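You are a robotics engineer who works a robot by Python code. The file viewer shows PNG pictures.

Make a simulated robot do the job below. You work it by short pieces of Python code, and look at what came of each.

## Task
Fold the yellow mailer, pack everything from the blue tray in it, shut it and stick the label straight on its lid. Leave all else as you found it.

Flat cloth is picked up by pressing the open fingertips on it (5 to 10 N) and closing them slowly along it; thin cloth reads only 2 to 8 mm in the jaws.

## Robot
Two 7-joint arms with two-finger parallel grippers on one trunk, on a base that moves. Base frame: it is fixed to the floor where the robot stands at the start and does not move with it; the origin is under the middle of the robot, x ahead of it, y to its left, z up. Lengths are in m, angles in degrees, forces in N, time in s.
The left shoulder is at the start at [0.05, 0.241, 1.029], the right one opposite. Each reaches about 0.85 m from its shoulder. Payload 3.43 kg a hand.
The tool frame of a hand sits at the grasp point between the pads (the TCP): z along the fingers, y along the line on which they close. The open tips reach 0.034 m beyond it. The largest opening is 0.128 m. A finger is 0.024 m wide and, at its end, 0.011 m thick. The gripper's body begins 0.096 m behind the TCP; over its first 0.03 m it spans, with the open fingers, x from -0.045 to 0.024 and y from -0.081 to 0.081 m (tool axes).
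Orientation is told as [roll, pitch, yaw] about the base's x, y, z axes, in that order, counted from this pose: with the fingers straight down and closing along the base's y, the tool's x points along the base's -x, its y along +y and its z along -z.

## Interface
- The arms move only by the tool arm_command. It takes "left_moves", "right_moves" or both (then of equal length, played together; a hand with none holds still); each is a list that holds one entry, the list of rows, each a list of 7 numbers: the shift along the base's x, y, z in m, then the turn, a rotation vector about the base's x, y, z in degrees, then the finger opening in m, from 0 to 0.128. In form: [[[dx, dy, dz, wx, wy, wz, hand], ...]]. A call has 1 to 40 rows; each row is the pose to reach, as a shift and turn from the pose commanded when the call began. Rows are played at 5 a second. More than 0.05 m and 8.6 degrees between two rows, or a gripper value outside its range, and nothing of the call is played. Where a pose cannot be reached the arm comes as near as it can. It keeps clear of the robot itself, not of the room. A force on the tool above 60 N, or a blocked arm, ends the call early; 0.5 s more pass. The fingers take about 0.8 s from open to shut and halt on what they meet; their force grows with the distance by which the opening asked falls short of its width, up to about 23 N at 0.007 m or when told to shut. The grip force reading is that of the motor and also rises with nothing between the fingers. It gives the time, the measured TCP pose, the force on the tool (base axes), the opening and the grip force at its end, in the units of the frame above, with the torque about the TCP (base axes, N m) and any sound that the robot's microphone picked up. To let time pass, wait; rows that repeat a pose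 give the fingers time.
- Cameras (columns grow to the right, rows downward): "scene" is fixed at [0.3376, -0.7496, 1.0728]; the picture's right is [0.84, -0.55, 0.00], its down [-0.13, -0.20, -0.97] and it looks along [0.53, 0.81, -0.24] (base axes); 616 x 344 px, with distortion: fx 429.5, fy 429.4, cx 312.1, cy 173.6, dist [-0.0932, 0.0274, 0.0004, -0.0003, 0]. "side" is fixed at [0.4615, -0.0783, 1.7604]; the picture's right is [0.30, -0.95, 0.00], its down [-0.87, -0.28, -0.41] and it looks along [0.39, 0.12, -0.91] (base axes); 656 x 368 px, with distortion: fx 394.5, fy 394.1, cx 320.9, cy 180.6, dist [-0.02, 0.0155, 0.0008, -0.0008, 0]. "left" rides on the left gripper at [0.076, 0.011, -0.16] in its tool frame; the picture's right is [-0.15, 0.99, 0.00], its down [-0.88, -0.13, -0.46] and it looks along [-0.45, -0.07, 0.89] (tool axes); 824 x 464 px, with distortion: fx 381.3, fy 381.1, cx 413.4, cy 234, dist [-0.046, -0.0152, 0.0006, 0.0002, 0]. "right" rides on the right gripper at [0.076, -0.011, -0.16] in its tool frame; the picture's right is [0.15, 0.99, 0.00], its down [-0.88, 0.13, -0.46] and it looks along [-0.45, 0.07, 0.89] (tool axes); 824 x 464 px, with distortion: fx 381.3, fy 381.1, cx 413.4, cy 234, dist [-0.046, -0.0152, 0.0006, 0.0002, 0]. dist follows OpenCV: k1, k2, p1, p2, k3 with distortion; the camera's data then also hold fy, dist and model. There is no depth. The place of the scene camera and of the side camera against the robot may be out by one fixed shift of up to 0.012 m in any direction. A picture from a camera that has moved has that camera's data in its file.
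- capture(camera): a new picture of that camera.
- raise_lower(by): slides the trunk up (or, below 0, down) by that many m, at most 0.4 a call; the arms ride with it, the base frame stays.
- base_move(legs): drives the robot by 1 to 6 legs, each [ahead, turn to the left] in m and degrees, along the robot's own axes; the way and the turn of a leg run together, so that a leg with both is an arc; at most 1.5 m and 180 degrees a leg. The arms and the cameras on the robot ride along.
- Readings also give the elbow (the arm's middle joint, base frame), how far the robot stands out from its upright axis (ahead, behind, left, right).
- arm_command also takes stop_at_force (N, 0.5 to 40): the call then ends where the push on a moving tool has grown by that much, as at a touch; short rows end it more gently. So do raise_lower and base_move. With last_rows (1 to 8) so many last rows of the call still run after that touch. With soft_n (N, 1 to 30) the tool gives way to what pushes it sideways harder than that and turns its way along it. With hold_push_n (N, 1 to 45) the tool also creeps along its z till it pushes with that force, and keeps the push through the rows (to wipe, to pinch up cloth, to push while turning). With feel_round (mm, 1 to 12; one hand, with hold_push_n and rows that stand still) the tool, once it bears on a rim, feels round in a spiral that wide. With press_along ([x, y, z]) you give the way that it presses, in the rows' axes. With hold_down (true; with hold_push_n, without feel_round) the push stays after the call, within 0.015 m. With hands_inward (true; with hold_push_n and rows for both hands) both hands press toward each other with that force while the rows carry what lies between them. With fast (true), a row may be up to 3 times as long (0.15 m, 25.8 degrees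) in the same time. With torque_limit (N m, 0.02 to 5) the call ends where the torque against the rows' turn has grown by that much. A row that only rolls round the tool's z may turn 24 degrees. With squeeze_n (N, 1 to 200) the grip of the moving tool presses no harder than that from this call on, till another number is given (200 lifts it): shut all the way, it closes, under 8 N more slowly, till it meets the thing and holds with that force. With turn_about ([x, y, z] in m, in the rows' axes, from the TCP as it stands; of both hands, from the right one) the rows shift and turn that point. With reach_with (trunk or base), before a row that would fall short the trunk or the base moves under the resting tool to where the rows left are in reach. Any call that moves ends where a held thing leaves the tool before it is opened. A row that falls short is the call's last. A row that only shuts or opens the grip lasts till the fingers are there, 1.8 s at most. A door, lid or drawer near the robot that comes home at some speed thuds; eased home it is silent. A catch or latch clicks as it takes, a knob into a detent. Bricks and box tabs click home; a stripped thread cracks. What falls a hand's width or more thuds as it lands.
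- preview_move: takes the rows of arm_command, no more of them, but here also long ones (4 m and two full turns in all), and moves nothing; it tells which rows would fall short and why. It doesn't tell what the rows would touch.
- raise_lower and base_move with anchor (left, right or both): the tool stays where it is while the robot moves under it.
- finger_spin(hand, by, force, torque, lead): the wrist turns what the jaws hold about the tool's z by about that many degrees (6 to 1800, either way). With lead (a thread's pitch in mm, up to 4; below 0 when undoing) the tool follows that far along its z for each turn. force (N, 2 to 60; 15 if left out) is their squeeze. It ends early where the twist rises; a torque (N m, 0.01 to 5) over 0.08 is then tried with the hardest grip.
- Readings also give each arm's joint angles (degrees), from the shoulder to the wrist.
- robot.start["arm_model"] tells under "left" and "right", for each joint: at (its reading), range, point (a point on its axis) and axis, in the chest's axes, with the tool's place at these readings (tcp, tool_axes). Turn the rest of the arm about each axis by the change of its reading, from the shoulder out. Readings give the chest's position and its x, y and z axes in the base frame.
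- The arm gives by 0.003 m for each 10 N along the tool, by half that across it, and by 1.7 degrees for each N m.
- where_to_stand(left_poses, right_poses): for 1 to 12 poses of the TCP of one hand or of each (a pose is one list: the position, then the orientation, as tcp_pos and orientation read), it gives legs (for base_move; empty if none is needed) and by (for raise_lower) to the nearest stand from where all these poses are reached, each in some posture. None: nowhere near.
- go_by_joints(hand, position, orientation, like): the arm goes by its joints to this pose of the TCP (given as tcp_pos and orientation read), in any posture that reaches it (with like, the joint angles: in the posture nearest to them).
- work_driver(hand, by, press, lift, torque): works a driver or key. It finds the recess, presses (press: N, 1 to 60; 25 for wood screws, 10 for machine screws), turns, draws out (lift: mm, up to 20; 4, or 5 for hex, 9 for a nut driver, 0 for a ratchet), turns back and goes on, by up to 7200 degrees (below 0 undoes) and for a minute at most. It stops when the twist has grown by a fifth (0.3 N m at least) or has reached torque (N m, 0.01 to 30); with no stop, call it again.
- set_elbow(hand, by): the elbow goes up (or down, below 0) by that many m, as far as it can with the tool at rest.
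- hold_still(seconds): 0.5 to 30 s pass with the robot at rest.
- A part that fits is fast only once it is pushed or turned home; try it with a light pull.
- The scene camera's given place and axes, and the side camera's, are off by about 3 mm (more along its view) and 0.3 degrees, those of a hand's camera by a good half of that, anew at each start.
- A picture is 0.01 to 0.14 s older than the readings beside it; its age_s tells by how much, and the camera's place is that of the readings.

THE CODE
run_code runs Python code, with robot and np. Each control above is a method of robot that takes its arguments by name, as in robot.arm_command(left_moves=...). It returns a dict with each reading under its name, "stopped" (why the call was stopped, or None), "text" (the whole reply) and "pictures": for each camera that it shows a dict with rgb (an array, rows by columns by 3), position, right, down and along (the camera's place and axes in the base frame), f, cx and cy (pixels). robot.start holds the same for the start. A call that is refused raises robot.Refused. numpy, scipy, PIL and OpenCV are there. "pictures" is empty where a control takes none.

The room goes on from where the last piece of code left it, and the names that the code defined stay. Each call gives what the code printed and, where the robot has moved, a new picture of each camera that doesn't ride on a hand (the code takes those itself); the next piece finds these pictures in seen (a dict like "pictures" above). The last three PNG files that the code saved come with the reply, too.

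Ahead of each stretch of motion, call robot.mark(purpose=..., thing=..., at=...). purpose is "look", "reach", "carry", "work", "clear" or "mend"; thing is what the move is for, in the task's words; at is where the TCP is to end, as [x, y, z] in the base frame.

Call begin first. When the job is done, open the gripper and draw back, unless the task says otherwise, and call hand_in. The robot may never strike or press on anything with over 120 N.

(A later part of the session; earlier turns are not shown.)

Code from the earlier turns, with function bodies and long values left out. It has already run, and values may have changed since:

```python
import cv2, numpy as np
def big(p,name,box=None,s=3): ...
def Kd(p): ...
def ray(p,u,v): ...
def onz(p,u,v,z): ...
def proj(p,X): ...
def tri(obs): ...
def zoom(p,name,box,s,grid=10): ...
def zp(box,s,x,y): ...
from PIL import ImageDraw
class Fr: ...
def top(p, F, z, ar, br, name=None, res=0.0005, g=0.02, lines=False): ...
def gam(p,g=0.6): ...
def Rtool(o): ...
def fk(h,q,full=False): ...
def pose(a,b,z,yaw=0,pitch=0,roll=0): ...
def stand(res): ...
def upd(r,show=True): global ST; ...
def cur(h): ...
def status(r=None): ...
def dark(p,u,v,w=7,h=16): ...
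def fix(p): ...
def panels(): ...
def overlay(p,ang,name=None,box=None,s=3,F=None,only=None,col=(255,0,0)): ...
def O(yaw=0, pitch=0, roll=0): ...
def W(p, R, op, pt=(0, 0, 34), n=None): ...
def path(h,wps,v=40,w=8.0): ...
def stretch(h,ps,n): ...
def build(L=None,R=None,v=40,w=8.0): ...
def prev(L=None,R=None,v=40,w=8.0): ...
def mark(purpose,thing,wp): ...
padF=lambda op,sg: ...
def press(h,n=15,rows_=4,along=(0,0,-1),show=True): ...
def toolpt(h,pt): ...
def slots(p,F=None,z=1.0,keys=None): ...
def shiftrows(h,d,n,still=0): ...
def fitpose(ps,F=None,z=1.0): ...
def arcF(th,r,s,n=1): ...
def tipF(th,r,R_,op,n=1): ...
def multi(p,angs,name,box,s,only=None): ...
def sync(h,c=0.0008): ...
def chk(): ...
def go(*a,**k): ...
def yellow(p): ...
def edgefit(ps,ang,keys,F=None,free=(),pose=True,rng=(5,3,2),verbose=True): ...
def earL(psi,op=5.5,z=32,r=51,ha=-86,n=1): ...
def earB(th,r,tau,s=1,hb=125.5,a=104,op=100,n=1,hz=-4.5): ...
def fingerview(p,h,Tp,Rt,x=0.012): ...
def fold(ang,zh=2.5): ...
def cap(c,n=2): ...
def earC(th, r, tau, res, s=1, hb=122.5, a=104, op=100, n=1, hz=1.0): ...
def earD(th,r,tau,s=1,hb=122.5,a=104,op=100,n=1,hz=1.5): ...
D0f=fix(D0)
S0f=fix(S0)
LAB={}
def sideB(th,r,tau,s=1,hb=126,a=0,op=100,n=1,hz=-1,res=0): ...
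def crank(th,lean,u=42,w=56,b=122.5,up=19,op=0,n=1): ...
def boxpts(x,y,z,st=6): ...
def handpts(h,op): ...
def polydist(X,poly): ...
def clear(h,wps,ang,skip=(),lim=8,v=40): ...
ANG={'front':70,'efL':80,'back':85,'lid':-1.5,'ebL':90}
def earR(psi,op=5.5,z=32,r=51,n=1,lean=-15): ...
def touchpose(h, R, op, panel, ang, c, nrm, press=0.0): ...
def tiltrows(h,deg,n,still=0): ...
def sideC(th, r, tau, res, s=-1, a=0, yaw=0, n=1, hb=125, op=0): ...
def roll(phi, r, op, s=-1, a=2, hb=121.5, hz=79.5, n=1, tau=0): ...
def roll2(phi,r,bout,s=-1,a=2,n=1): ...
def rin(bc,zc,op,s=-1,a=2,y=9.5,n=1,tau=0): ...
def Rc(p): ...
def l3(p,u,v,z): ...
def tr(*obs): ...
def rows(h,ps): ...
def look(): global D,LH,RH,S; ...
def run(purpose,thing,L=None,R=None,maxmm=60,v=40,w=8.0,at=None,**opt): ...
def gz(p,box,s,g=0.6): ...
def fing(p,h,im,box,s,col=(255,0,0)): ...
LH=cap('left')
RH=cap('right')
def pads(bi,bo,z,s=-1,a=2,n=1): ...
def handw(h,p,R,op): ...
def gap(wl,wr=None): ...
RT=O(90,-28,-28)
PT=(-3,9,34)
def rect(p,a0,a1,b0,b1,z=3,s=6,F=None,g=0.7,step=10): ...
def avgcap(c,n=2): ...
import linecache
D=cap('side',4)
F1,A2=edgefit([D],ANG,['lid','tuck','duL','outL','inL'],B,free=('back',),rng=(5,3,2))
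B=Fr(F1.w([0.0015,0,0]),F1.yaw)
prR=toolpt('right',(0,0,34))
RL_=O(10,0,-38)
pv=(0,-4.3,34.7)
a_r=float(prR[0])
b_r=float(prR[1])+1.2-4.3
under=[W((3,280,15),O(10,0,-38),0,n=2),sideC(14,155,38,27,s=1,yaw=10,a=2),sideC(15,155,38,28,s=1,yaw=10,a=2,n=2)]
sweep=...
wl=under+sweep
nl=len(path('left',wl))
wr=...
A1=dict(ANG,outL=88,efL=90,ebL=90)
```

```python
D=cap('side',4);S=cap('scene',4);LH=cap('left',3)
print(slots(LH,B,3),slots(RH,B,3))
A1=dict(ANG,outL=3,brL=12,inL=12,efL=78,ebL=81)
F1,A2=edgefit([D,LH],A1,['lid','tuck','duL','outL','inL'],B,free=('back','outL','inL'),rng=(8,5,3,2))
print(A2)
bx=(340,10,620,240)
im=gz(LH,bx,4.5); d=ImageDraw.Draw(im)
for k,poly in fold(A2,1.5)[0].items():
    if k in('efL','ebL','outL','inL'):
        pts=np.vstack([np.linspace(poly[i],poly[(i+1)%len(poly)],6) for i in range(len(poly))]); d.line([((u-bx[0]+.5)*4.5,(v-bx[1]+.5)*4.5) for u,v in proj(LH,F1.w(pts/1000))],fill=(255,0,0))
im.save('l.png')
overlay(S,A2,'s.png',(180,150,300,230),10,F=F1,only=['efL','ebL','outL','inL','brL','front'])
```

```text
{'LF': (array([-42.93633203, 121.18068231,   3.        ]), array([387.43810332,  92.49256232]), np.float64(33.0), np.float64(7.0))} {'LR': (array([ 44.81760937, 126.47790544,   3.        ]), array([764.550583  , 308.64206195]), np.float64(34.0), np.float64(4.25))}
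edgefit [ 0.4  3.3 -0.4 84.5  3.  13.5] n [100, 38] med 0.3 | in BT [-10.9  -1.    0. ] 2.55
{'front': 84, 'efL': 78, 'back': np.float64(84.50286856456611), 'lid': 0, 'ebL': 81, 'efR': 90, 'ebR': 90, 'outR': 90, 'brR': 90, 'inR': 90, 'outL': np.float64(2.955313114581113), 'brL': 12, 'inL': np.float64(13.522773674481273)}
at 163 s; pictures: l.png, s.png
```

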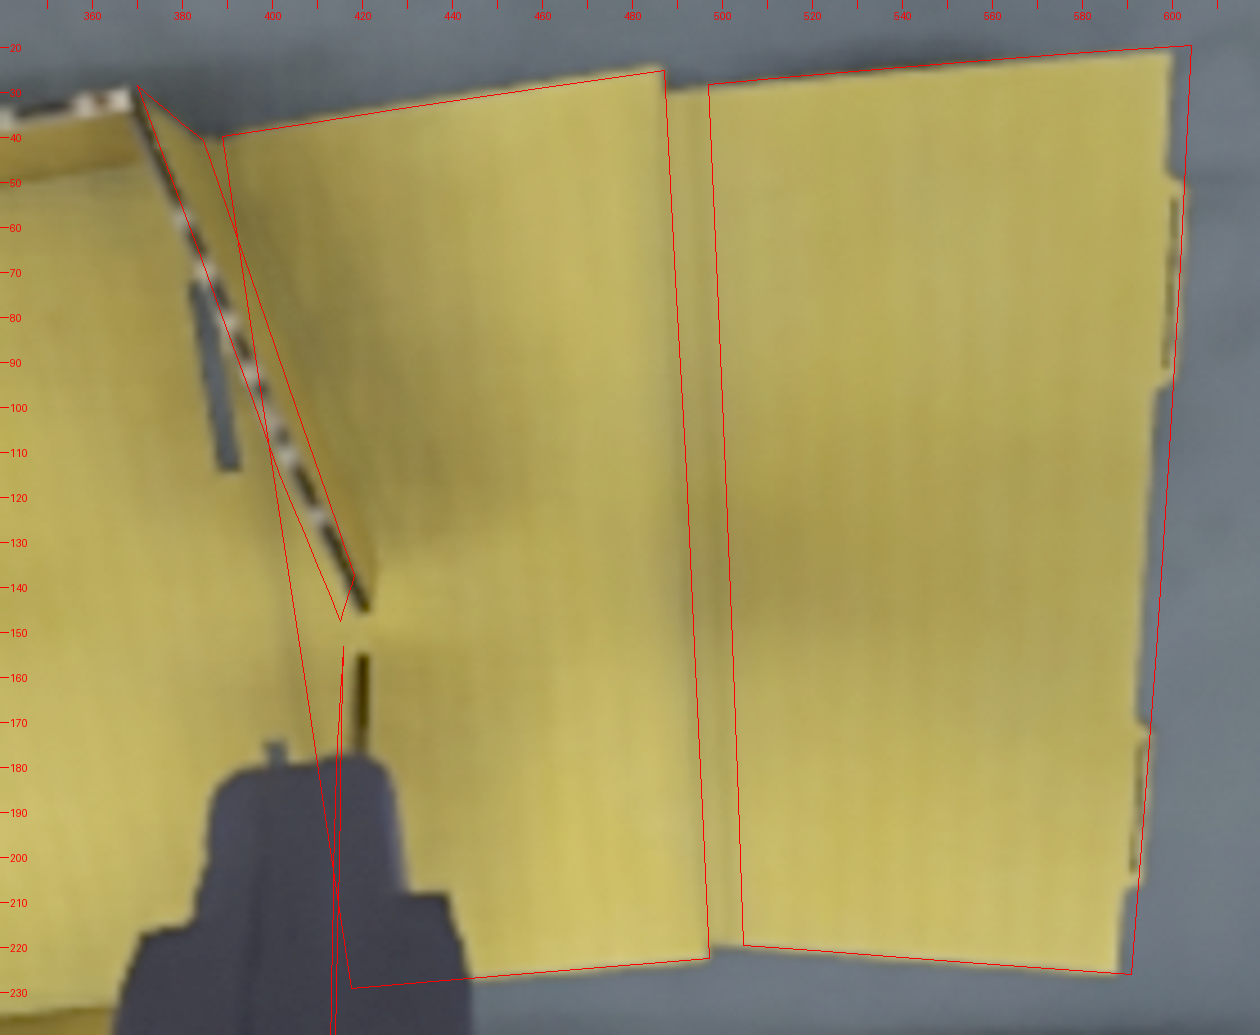

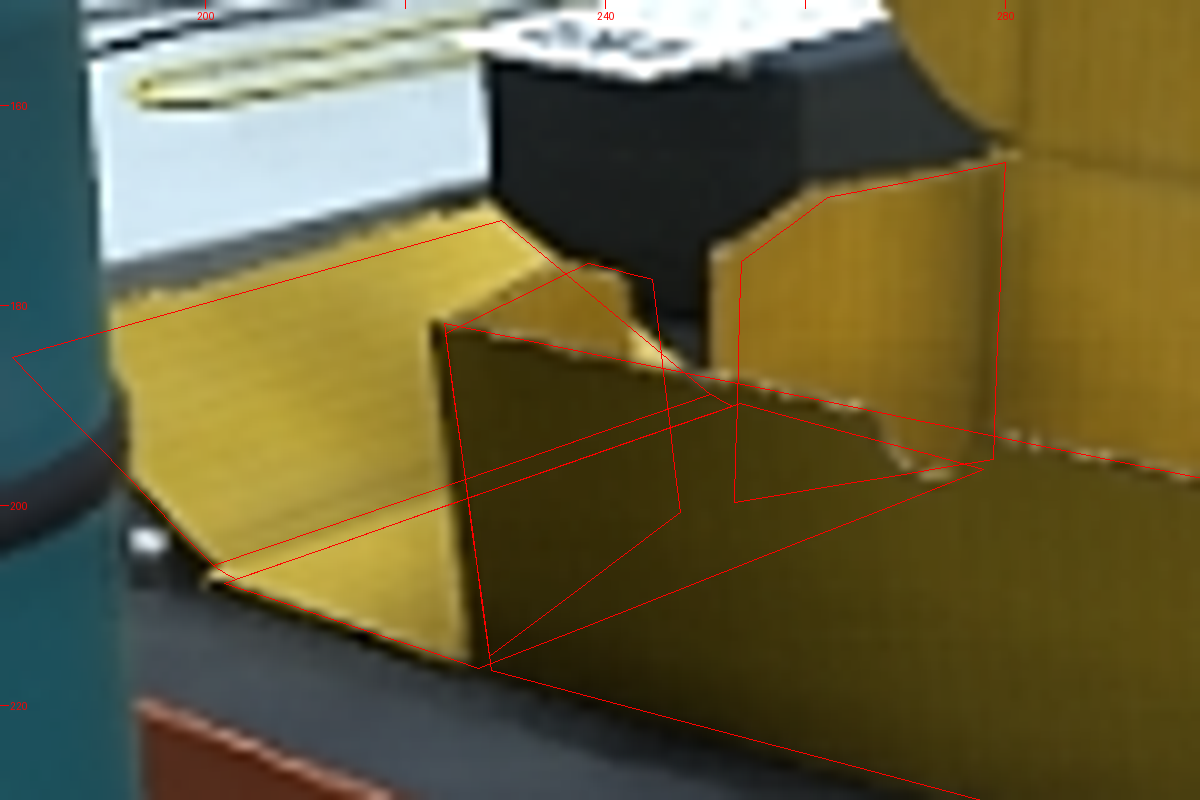

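```python
B=Fr(F1.w([0.0003,0,0]),F1.yaw); ANG.update(outL=3,brL=12.5,inL=13,efL=75,ebL=78,back=84.5)
status()
RL_=O(10,0,-38)
wl=[W((0,160,95),O(0),0,n=1),W((0,161,50),O(0),0,n=1),W((0,158,12),O(0),0,n=1),W((0,138,10),O(0),0,n=1),W((0,120,10),O(0),0,n=1),W((0,150,22),O(0,0,-3),0,n=1),W((0,180,52),O(2,0,-10),0,n=1),W((1,268,72),O(7,0,-28),0,n=3),W((2,298,50),O(10,0,-36),0,n=1),W((2,292,22),RL_,0,n=1)]
clear('left',wl,ANG,lim=4)
r=run('mend','yellow mailer left ears',L=wl,maxmm=260)
look()
gz(cap('scene',2),(180,150,300,230),10).save('s.png')
bx=(0,0,520,400); multi(LH,[dict(ANG,efL=80,ebL=83)],'l.png',bx,2.4,only=['efL','ebL','outL','inL'])
```

```text
left tcp [ -1.4 137.9 165.4] tip [ -1.3 136.6 131.4] rpy [-2.3 -0.2  0.4] F [0.4 0.  0.6] M [-0.01 -0.04  0.01] op 0.0001 16.3 q [106.5, 33.8, -100.2, 100.5, -76.0, 84.6, -112.3]
  right tcp [   1.2 -123.6   35.4] tip [   1.4 -123.9    1.4] rpy [-0.5 -0.4  0.2] F [-1.7  0.5 11.3] M [ 0.09 -0.05 -0.05] op 0.0089 23.3 q [74.4, 32.8, -82.0, 96.7, -103.4, 91.1, -119.6]
 row 3 ['fing-efL -1', 'fing-ebL 2']
 row 4 ['fing-efL -1', 'fing-ebL -1']
 row 5 ['fing-efL 3', 'fing-ebL -1']
 row 6 ['fing-efL -0', 'fing-ebL -0']
13 rows
t 166.4 stopped: None
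  > left joints allow a turn about the tool's z of: [10.0, -350.0]
  > stops so far: 1, the hardest at 68 N
  left tcp [  2.3 314.3  50.9] tip [  2.1 293.4  24.1] rpy [-37.5   6.4   7.8] F [0.4 0.6 0.2] M [-0.02  0.03 -0.04] op 0.0001 16.1 q [83.3, 70.7, -100.5, 90.6, -52.8, 63.2, -162.5]
  right tcp [   1.2 -123.9   35.4] tip [   1.3 -124.2    1.4] rpy [-0.5 -0.2  0.7] F [-0.9 -2.6 11.3] M [ 0.06 -0.14  0.19] op 0.0089 23.1 q [74.5, 32.8, -82.0, 96.7, -103.4, 91.2, -120.0]
  resync left [0.3 1.4 2.1] 0.3
at 166 s; pictures: scene, side, h.png, s.png, l.png
```

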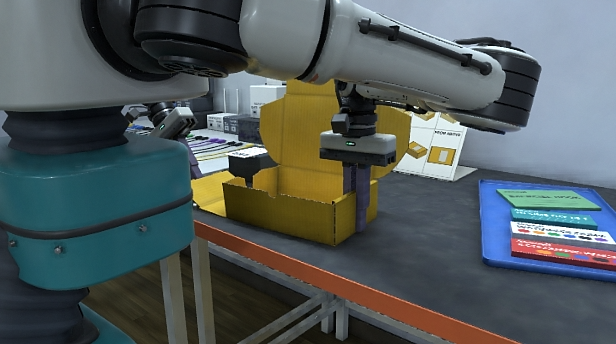

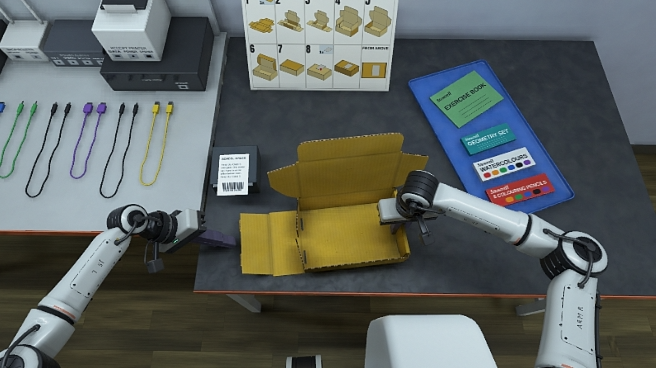

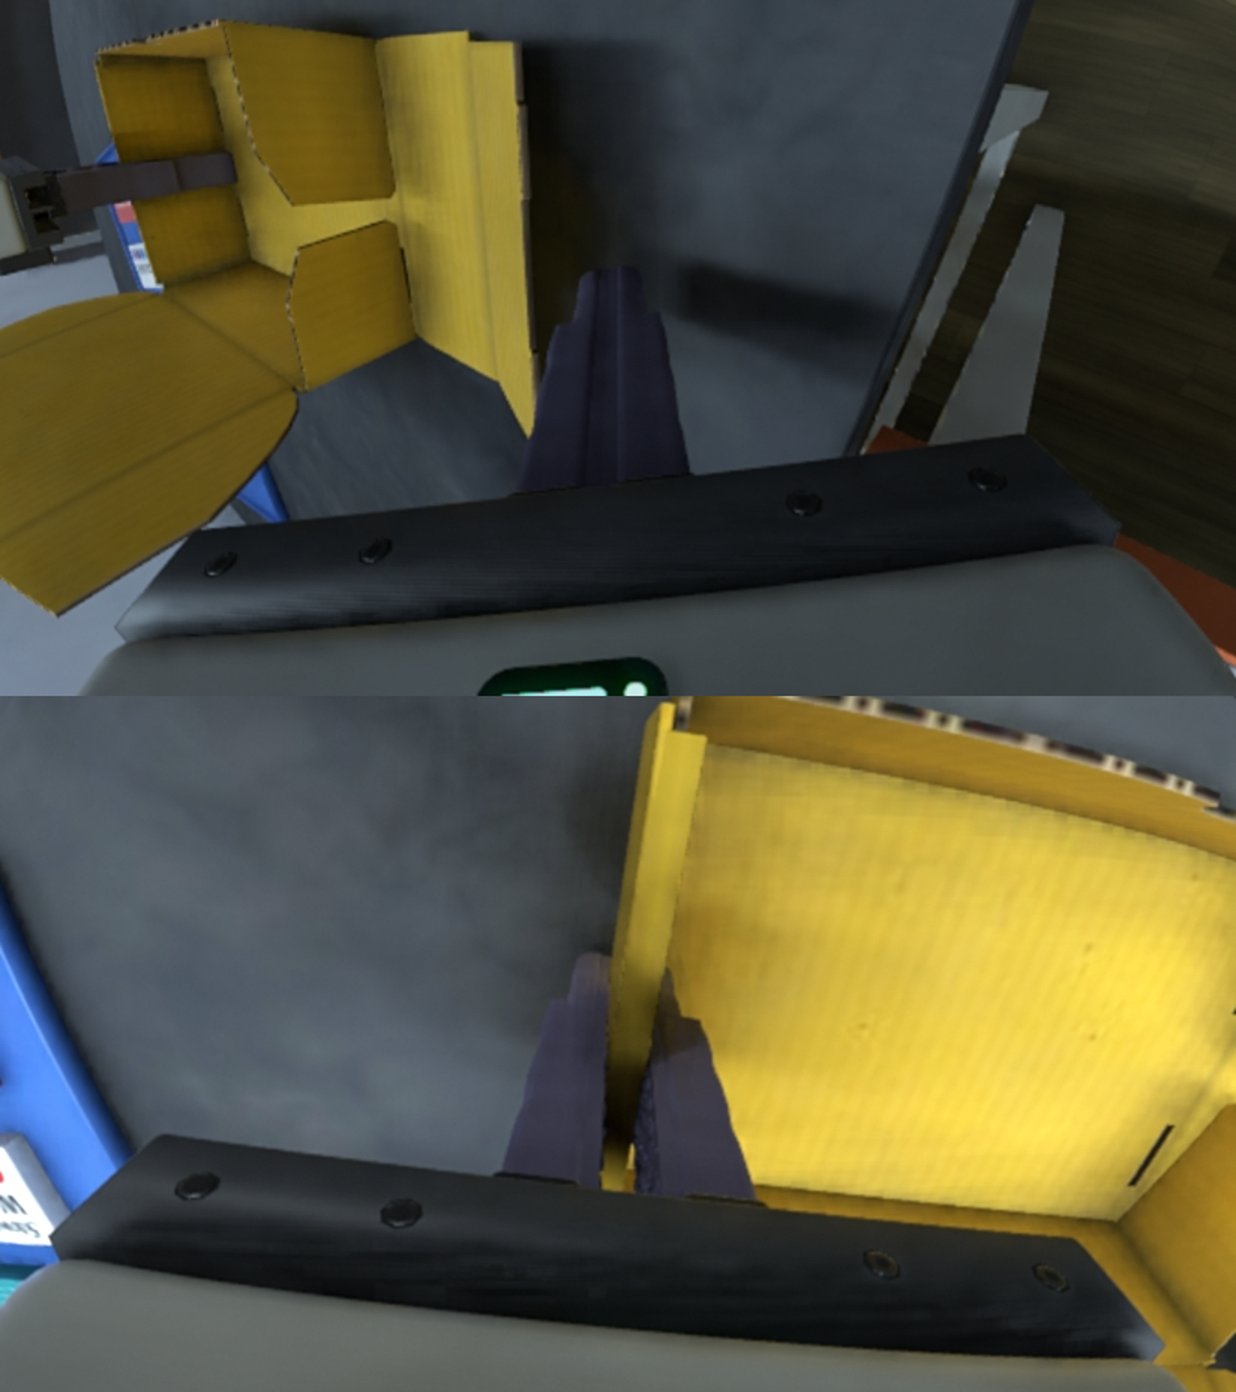

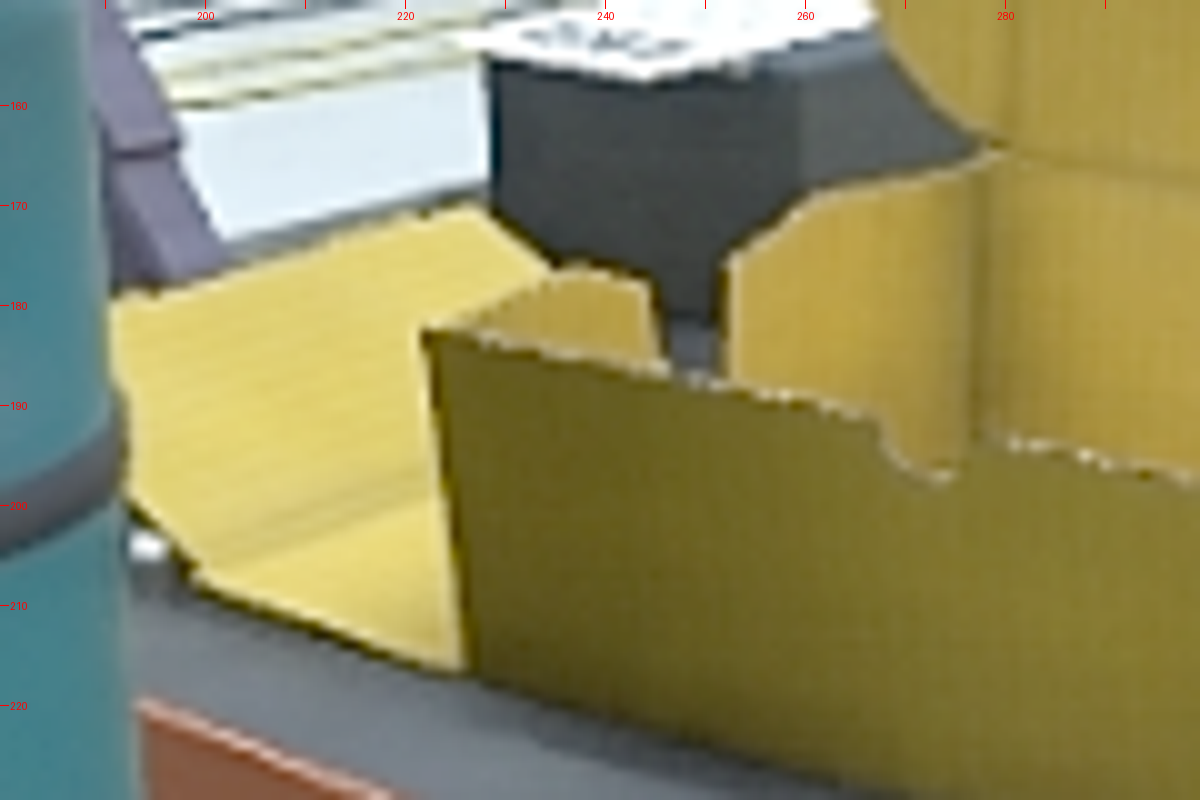

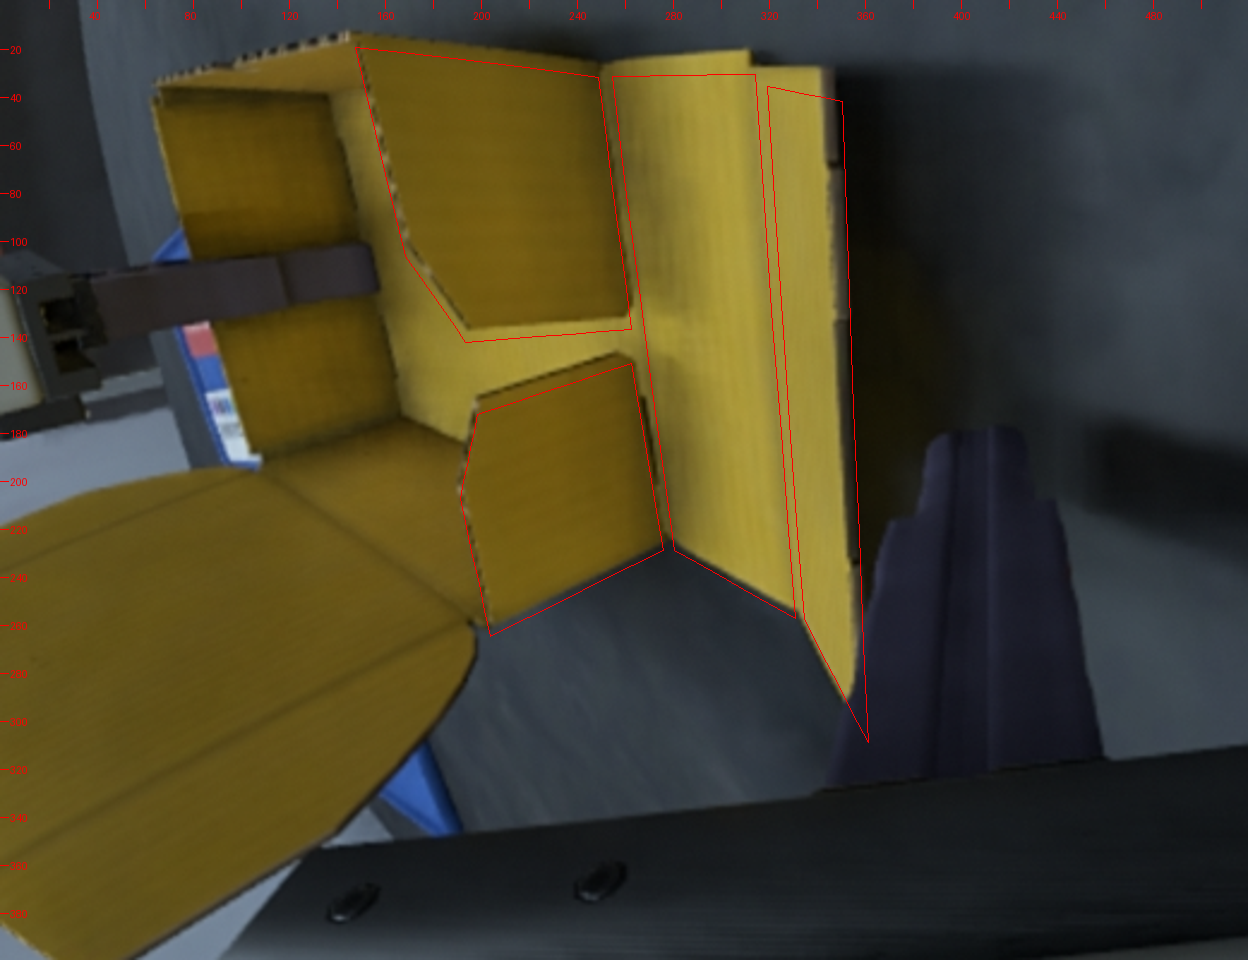

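```python
B=Fr(B.w([-0.0022,0,0]),B.yaw+0.7); ANG.update(efL=80,ebL=82)
sw=[sideC(16,128,38,1,s=1,yaw=10,a=3,n=1)]
sw=[W((3,266,24),O(10,0,-38),0,n=1)]+[sideC(t,R_,tau,1,s=1,yaw=y,a=3,op=op) for t,R_,tau,y,op in[(16,113,38,10,0),(22,109,36,9,0),(31,108,33,7,0),(41,108,29,5,0),(51,108,24,3,4),(61,108,19,1,10),(71,108,14,0,16)]]
r=run('work','yellow mailer left side wall',L=sw,maxmm=200)
look()
A1=dict(ANG,outL=55,brL=26,inL=26,efL=85,ebL=85)
multi(cap('scene',2),[A1],'s.png',(160,100,400,260),5.5)
```

```text
8 rows
t 168.6 stopped: None
  > left joints allow a turn about the tool's z of: [50.0, -310.0]
  > stops so far: 1, the hardest at 68 N
  left tcp [  1.4 185.1 129.4] tip [  1.5 176.9  96.4] rpy [-14.   -0.1   0.3] F [-0.2  1.6  0.2] M [0.04 0.02 0.03] op 0.0156 0.0 q [101.5, 49.6, -101.6, 106.1, -76.2, 73.3, -122.7]
  right tcp [   1.9 -123.8   35.4] tip [   2.  -124.2    1.4] rpy [-0.6 -0.2 -0.3] F [-0.7 -1.2 10.8] M [ 0.13 -0.09  0.08] op 0.0089 23.3 q [74.3, 32.8, -82.1, 96.6, -103.5, 91.1, -119.8]
at 169 s; pictures: scene, side, h.png, s.png
```

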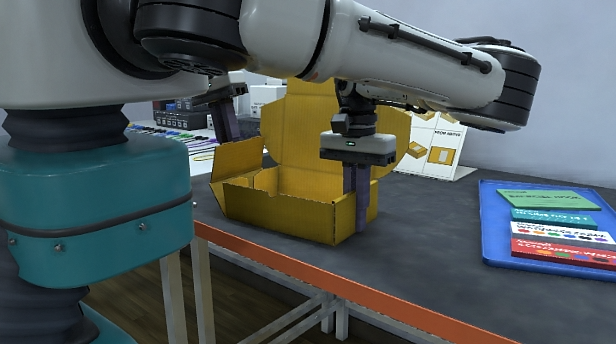

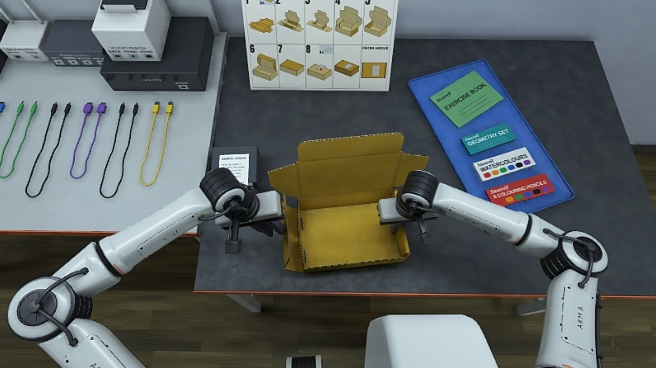

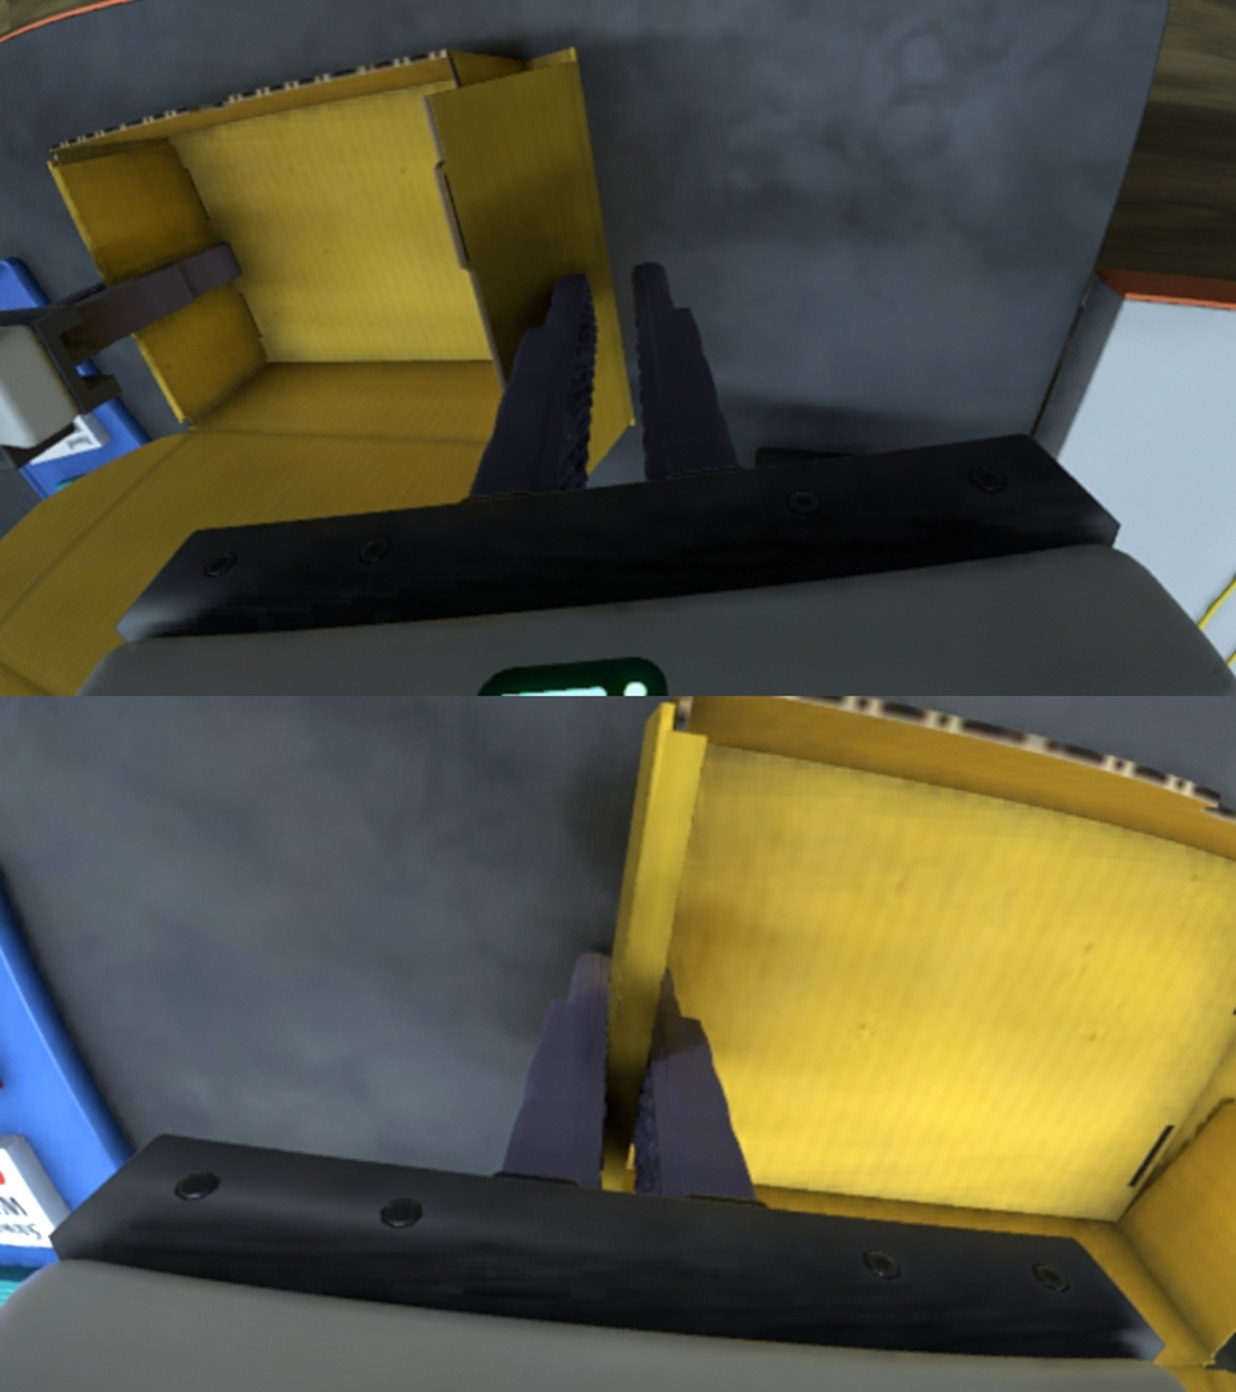

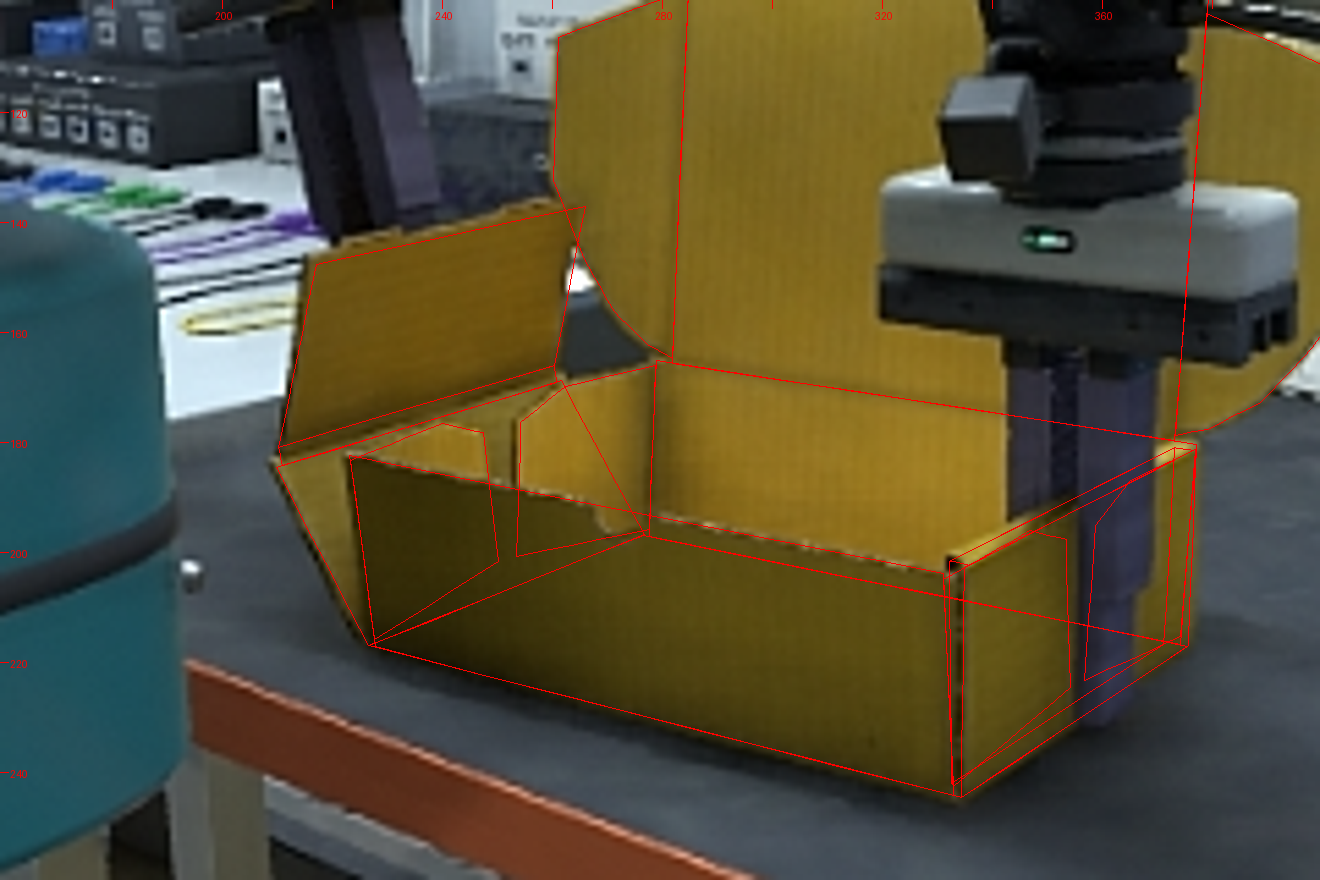

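```python
sw=[sideC(t,R_,tau,1,s=1,a=3,op=op) for t,R_,tau,op in[(81,108,9,22),(91,108,4,28),(101,108,0,33)]]+[rin(94.5,98,35,s=1,a=3),rin(90.5,89,35,s=1,a=3),rin(89.5,80.5,36,s=1,a=3)]
r=run('work','yellow mailer left side wall',L=sw,maxmm=100)
look()
A1=dict(ANG,outL=87,brL=50,inL=43,efL=90,ebL=90)
multi(cap('scene',2),[A1],'s.png',(190,130,330,230),9)
```

```text
6 rows
t 170.4 stopped: None
  > left joints allow a turn about the tool's z of: [60.0, -300.0]
  > stops so far: 1, the hardest at 68 N
  left tcp [  1.2 115.4 116.3] tip [  1.4 115.3  82.3] rpy [-0.2 -0.3 -0. ] F [1.6 0.7 2.7] M [-0.13 -0.06  0.08] op 0.0366 0.4 q [103.5, 28.0, -105.2, 99.0, -79.7, 79.3, -108.6]
  right tcp [   1.9 -123.8   35.4] tip [   2.  -124.1    1.4] rpy [-0.5 -0.2 -0.3] F [-0.8 -0.5 10.9] M [ 0.12 -0.04  0.16] op 0.0089 23.1 q [74.4, 32.8, -82.0, 96.7, -103.4, 91.2, -119.8]
at 170 s; pictures: scene, side, h.png, s.png
```

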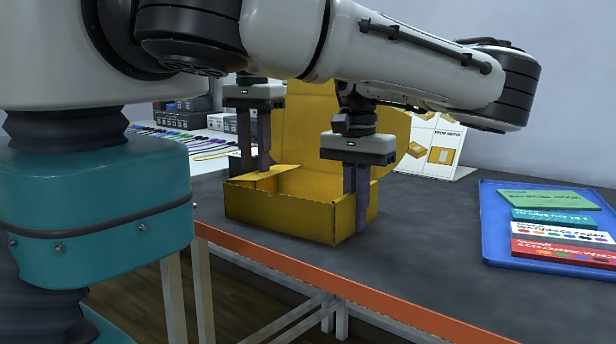

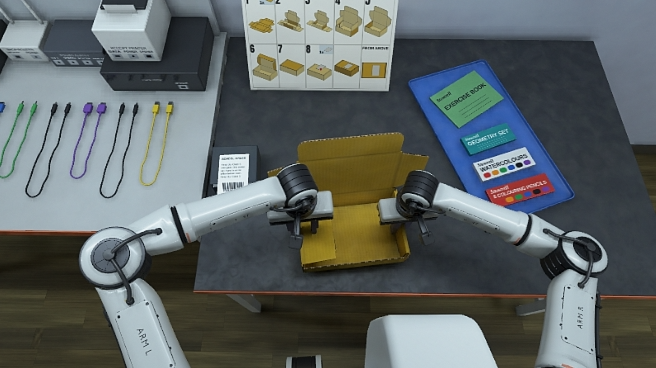

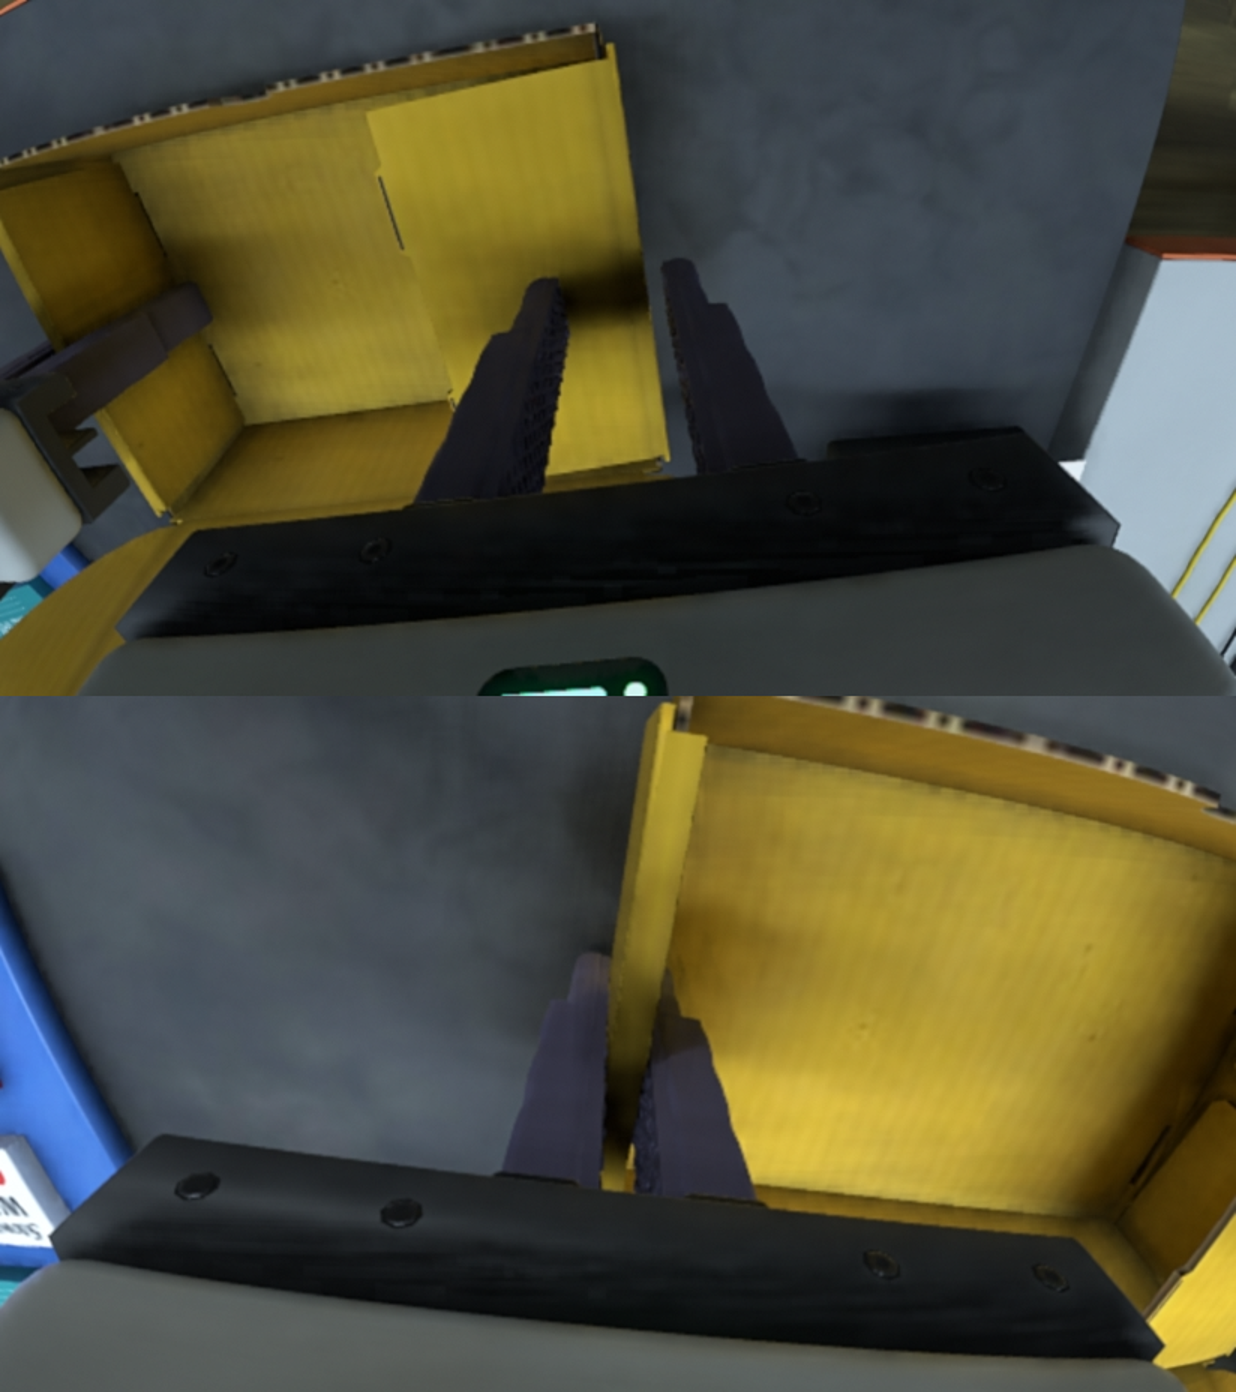

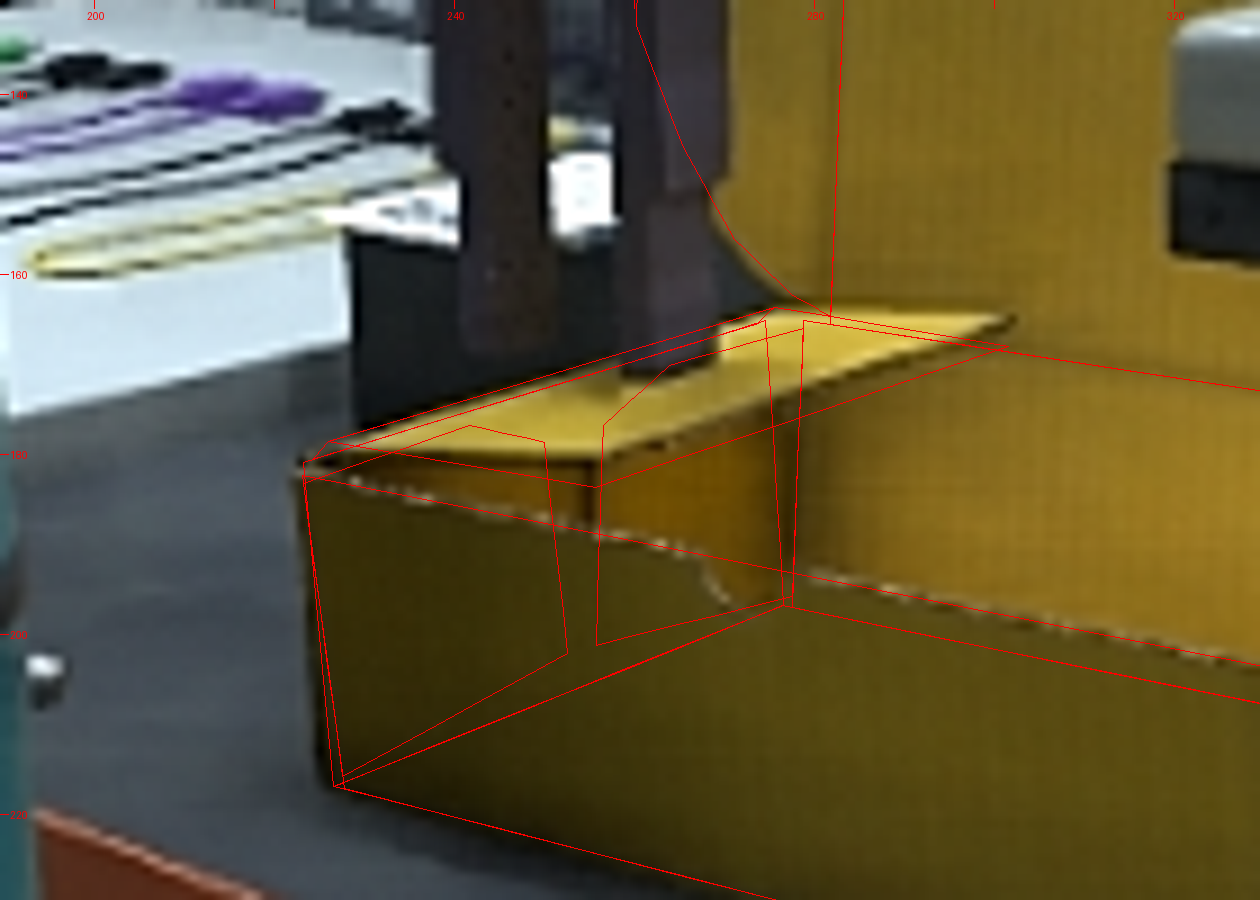

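```python
P_=lambda bi,op,z: W((2,bi+op/2,z),O(0),op,n=1)
wl=[P_(97,33,72),P_(99,30,64.5),P_(102.3,26,58),P_(106.7,21,51.5),P_(110,17.5,41),P_(111,17.5,27),P_(113.3,14,14)]
r=run('work','yellow mailer left side wall',L=wl,maxmm=80,stop_at_force=14)
if r and not r['stopped']:
    ptL=(0,0,34-72)
    wl=[W((2,121.5,6),O(0),8,n=1),W((2,122.3,4),O(0),0,n=1),W((2,122.3,76),O(0,0,1.5),0,pt=ptL,n=1),W((2,122.8,76),O(0,0,4),0,pt=ptL,n=2)]
    r=run('work','yellow mailer left side wall',L=wl,maxmm=30,squeeze_n=10)
look()
gz(cap('scene',2),(190,130,330,230),9).save('s.png')
```

```text
7 rows
t 173.3 stopped: stopped in row 7 (left hand): the force on the tool changed by as much as was asked; the commanded pose now lies on the row's line, as far along as the tool got
  > left joints allow a turn about the tool's z of: [60.0, -280.0]
  > stops so far: 1, the hardest at 68 N
  > stopped in row 7 (left hand): the force on the tool changed by as much as was asked; the commanded pose now lies on the row's line, as far along as the tool got
  left tcp [  1.8 117.8  71.4] tip [  2.  117.3  37.4] rpy [-0.8 -0.4 -0. ] F [ 0.   1.3 -0.2] M [-0.29 -0.06 -0.03] op 0.0179 13.0 q [98.8, 28.4, -107.3, 99.2, -84.2, 75.1, -108.1]
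  right tcp [   2.3 -124.7   35.2] tip [   2.4 -124.9    1.2] rpy [-0.3 -0.2 -0.2] F [-0.  -0.3  2.6] M [ 0.13 -0.02  0.05] op 0.0089 23.2 q [74.4, 33.0, -82.0, 96.6, -103.3, 91.1, -120.2]
at 173 s; pictures: scene, side, h.png, s.png
```

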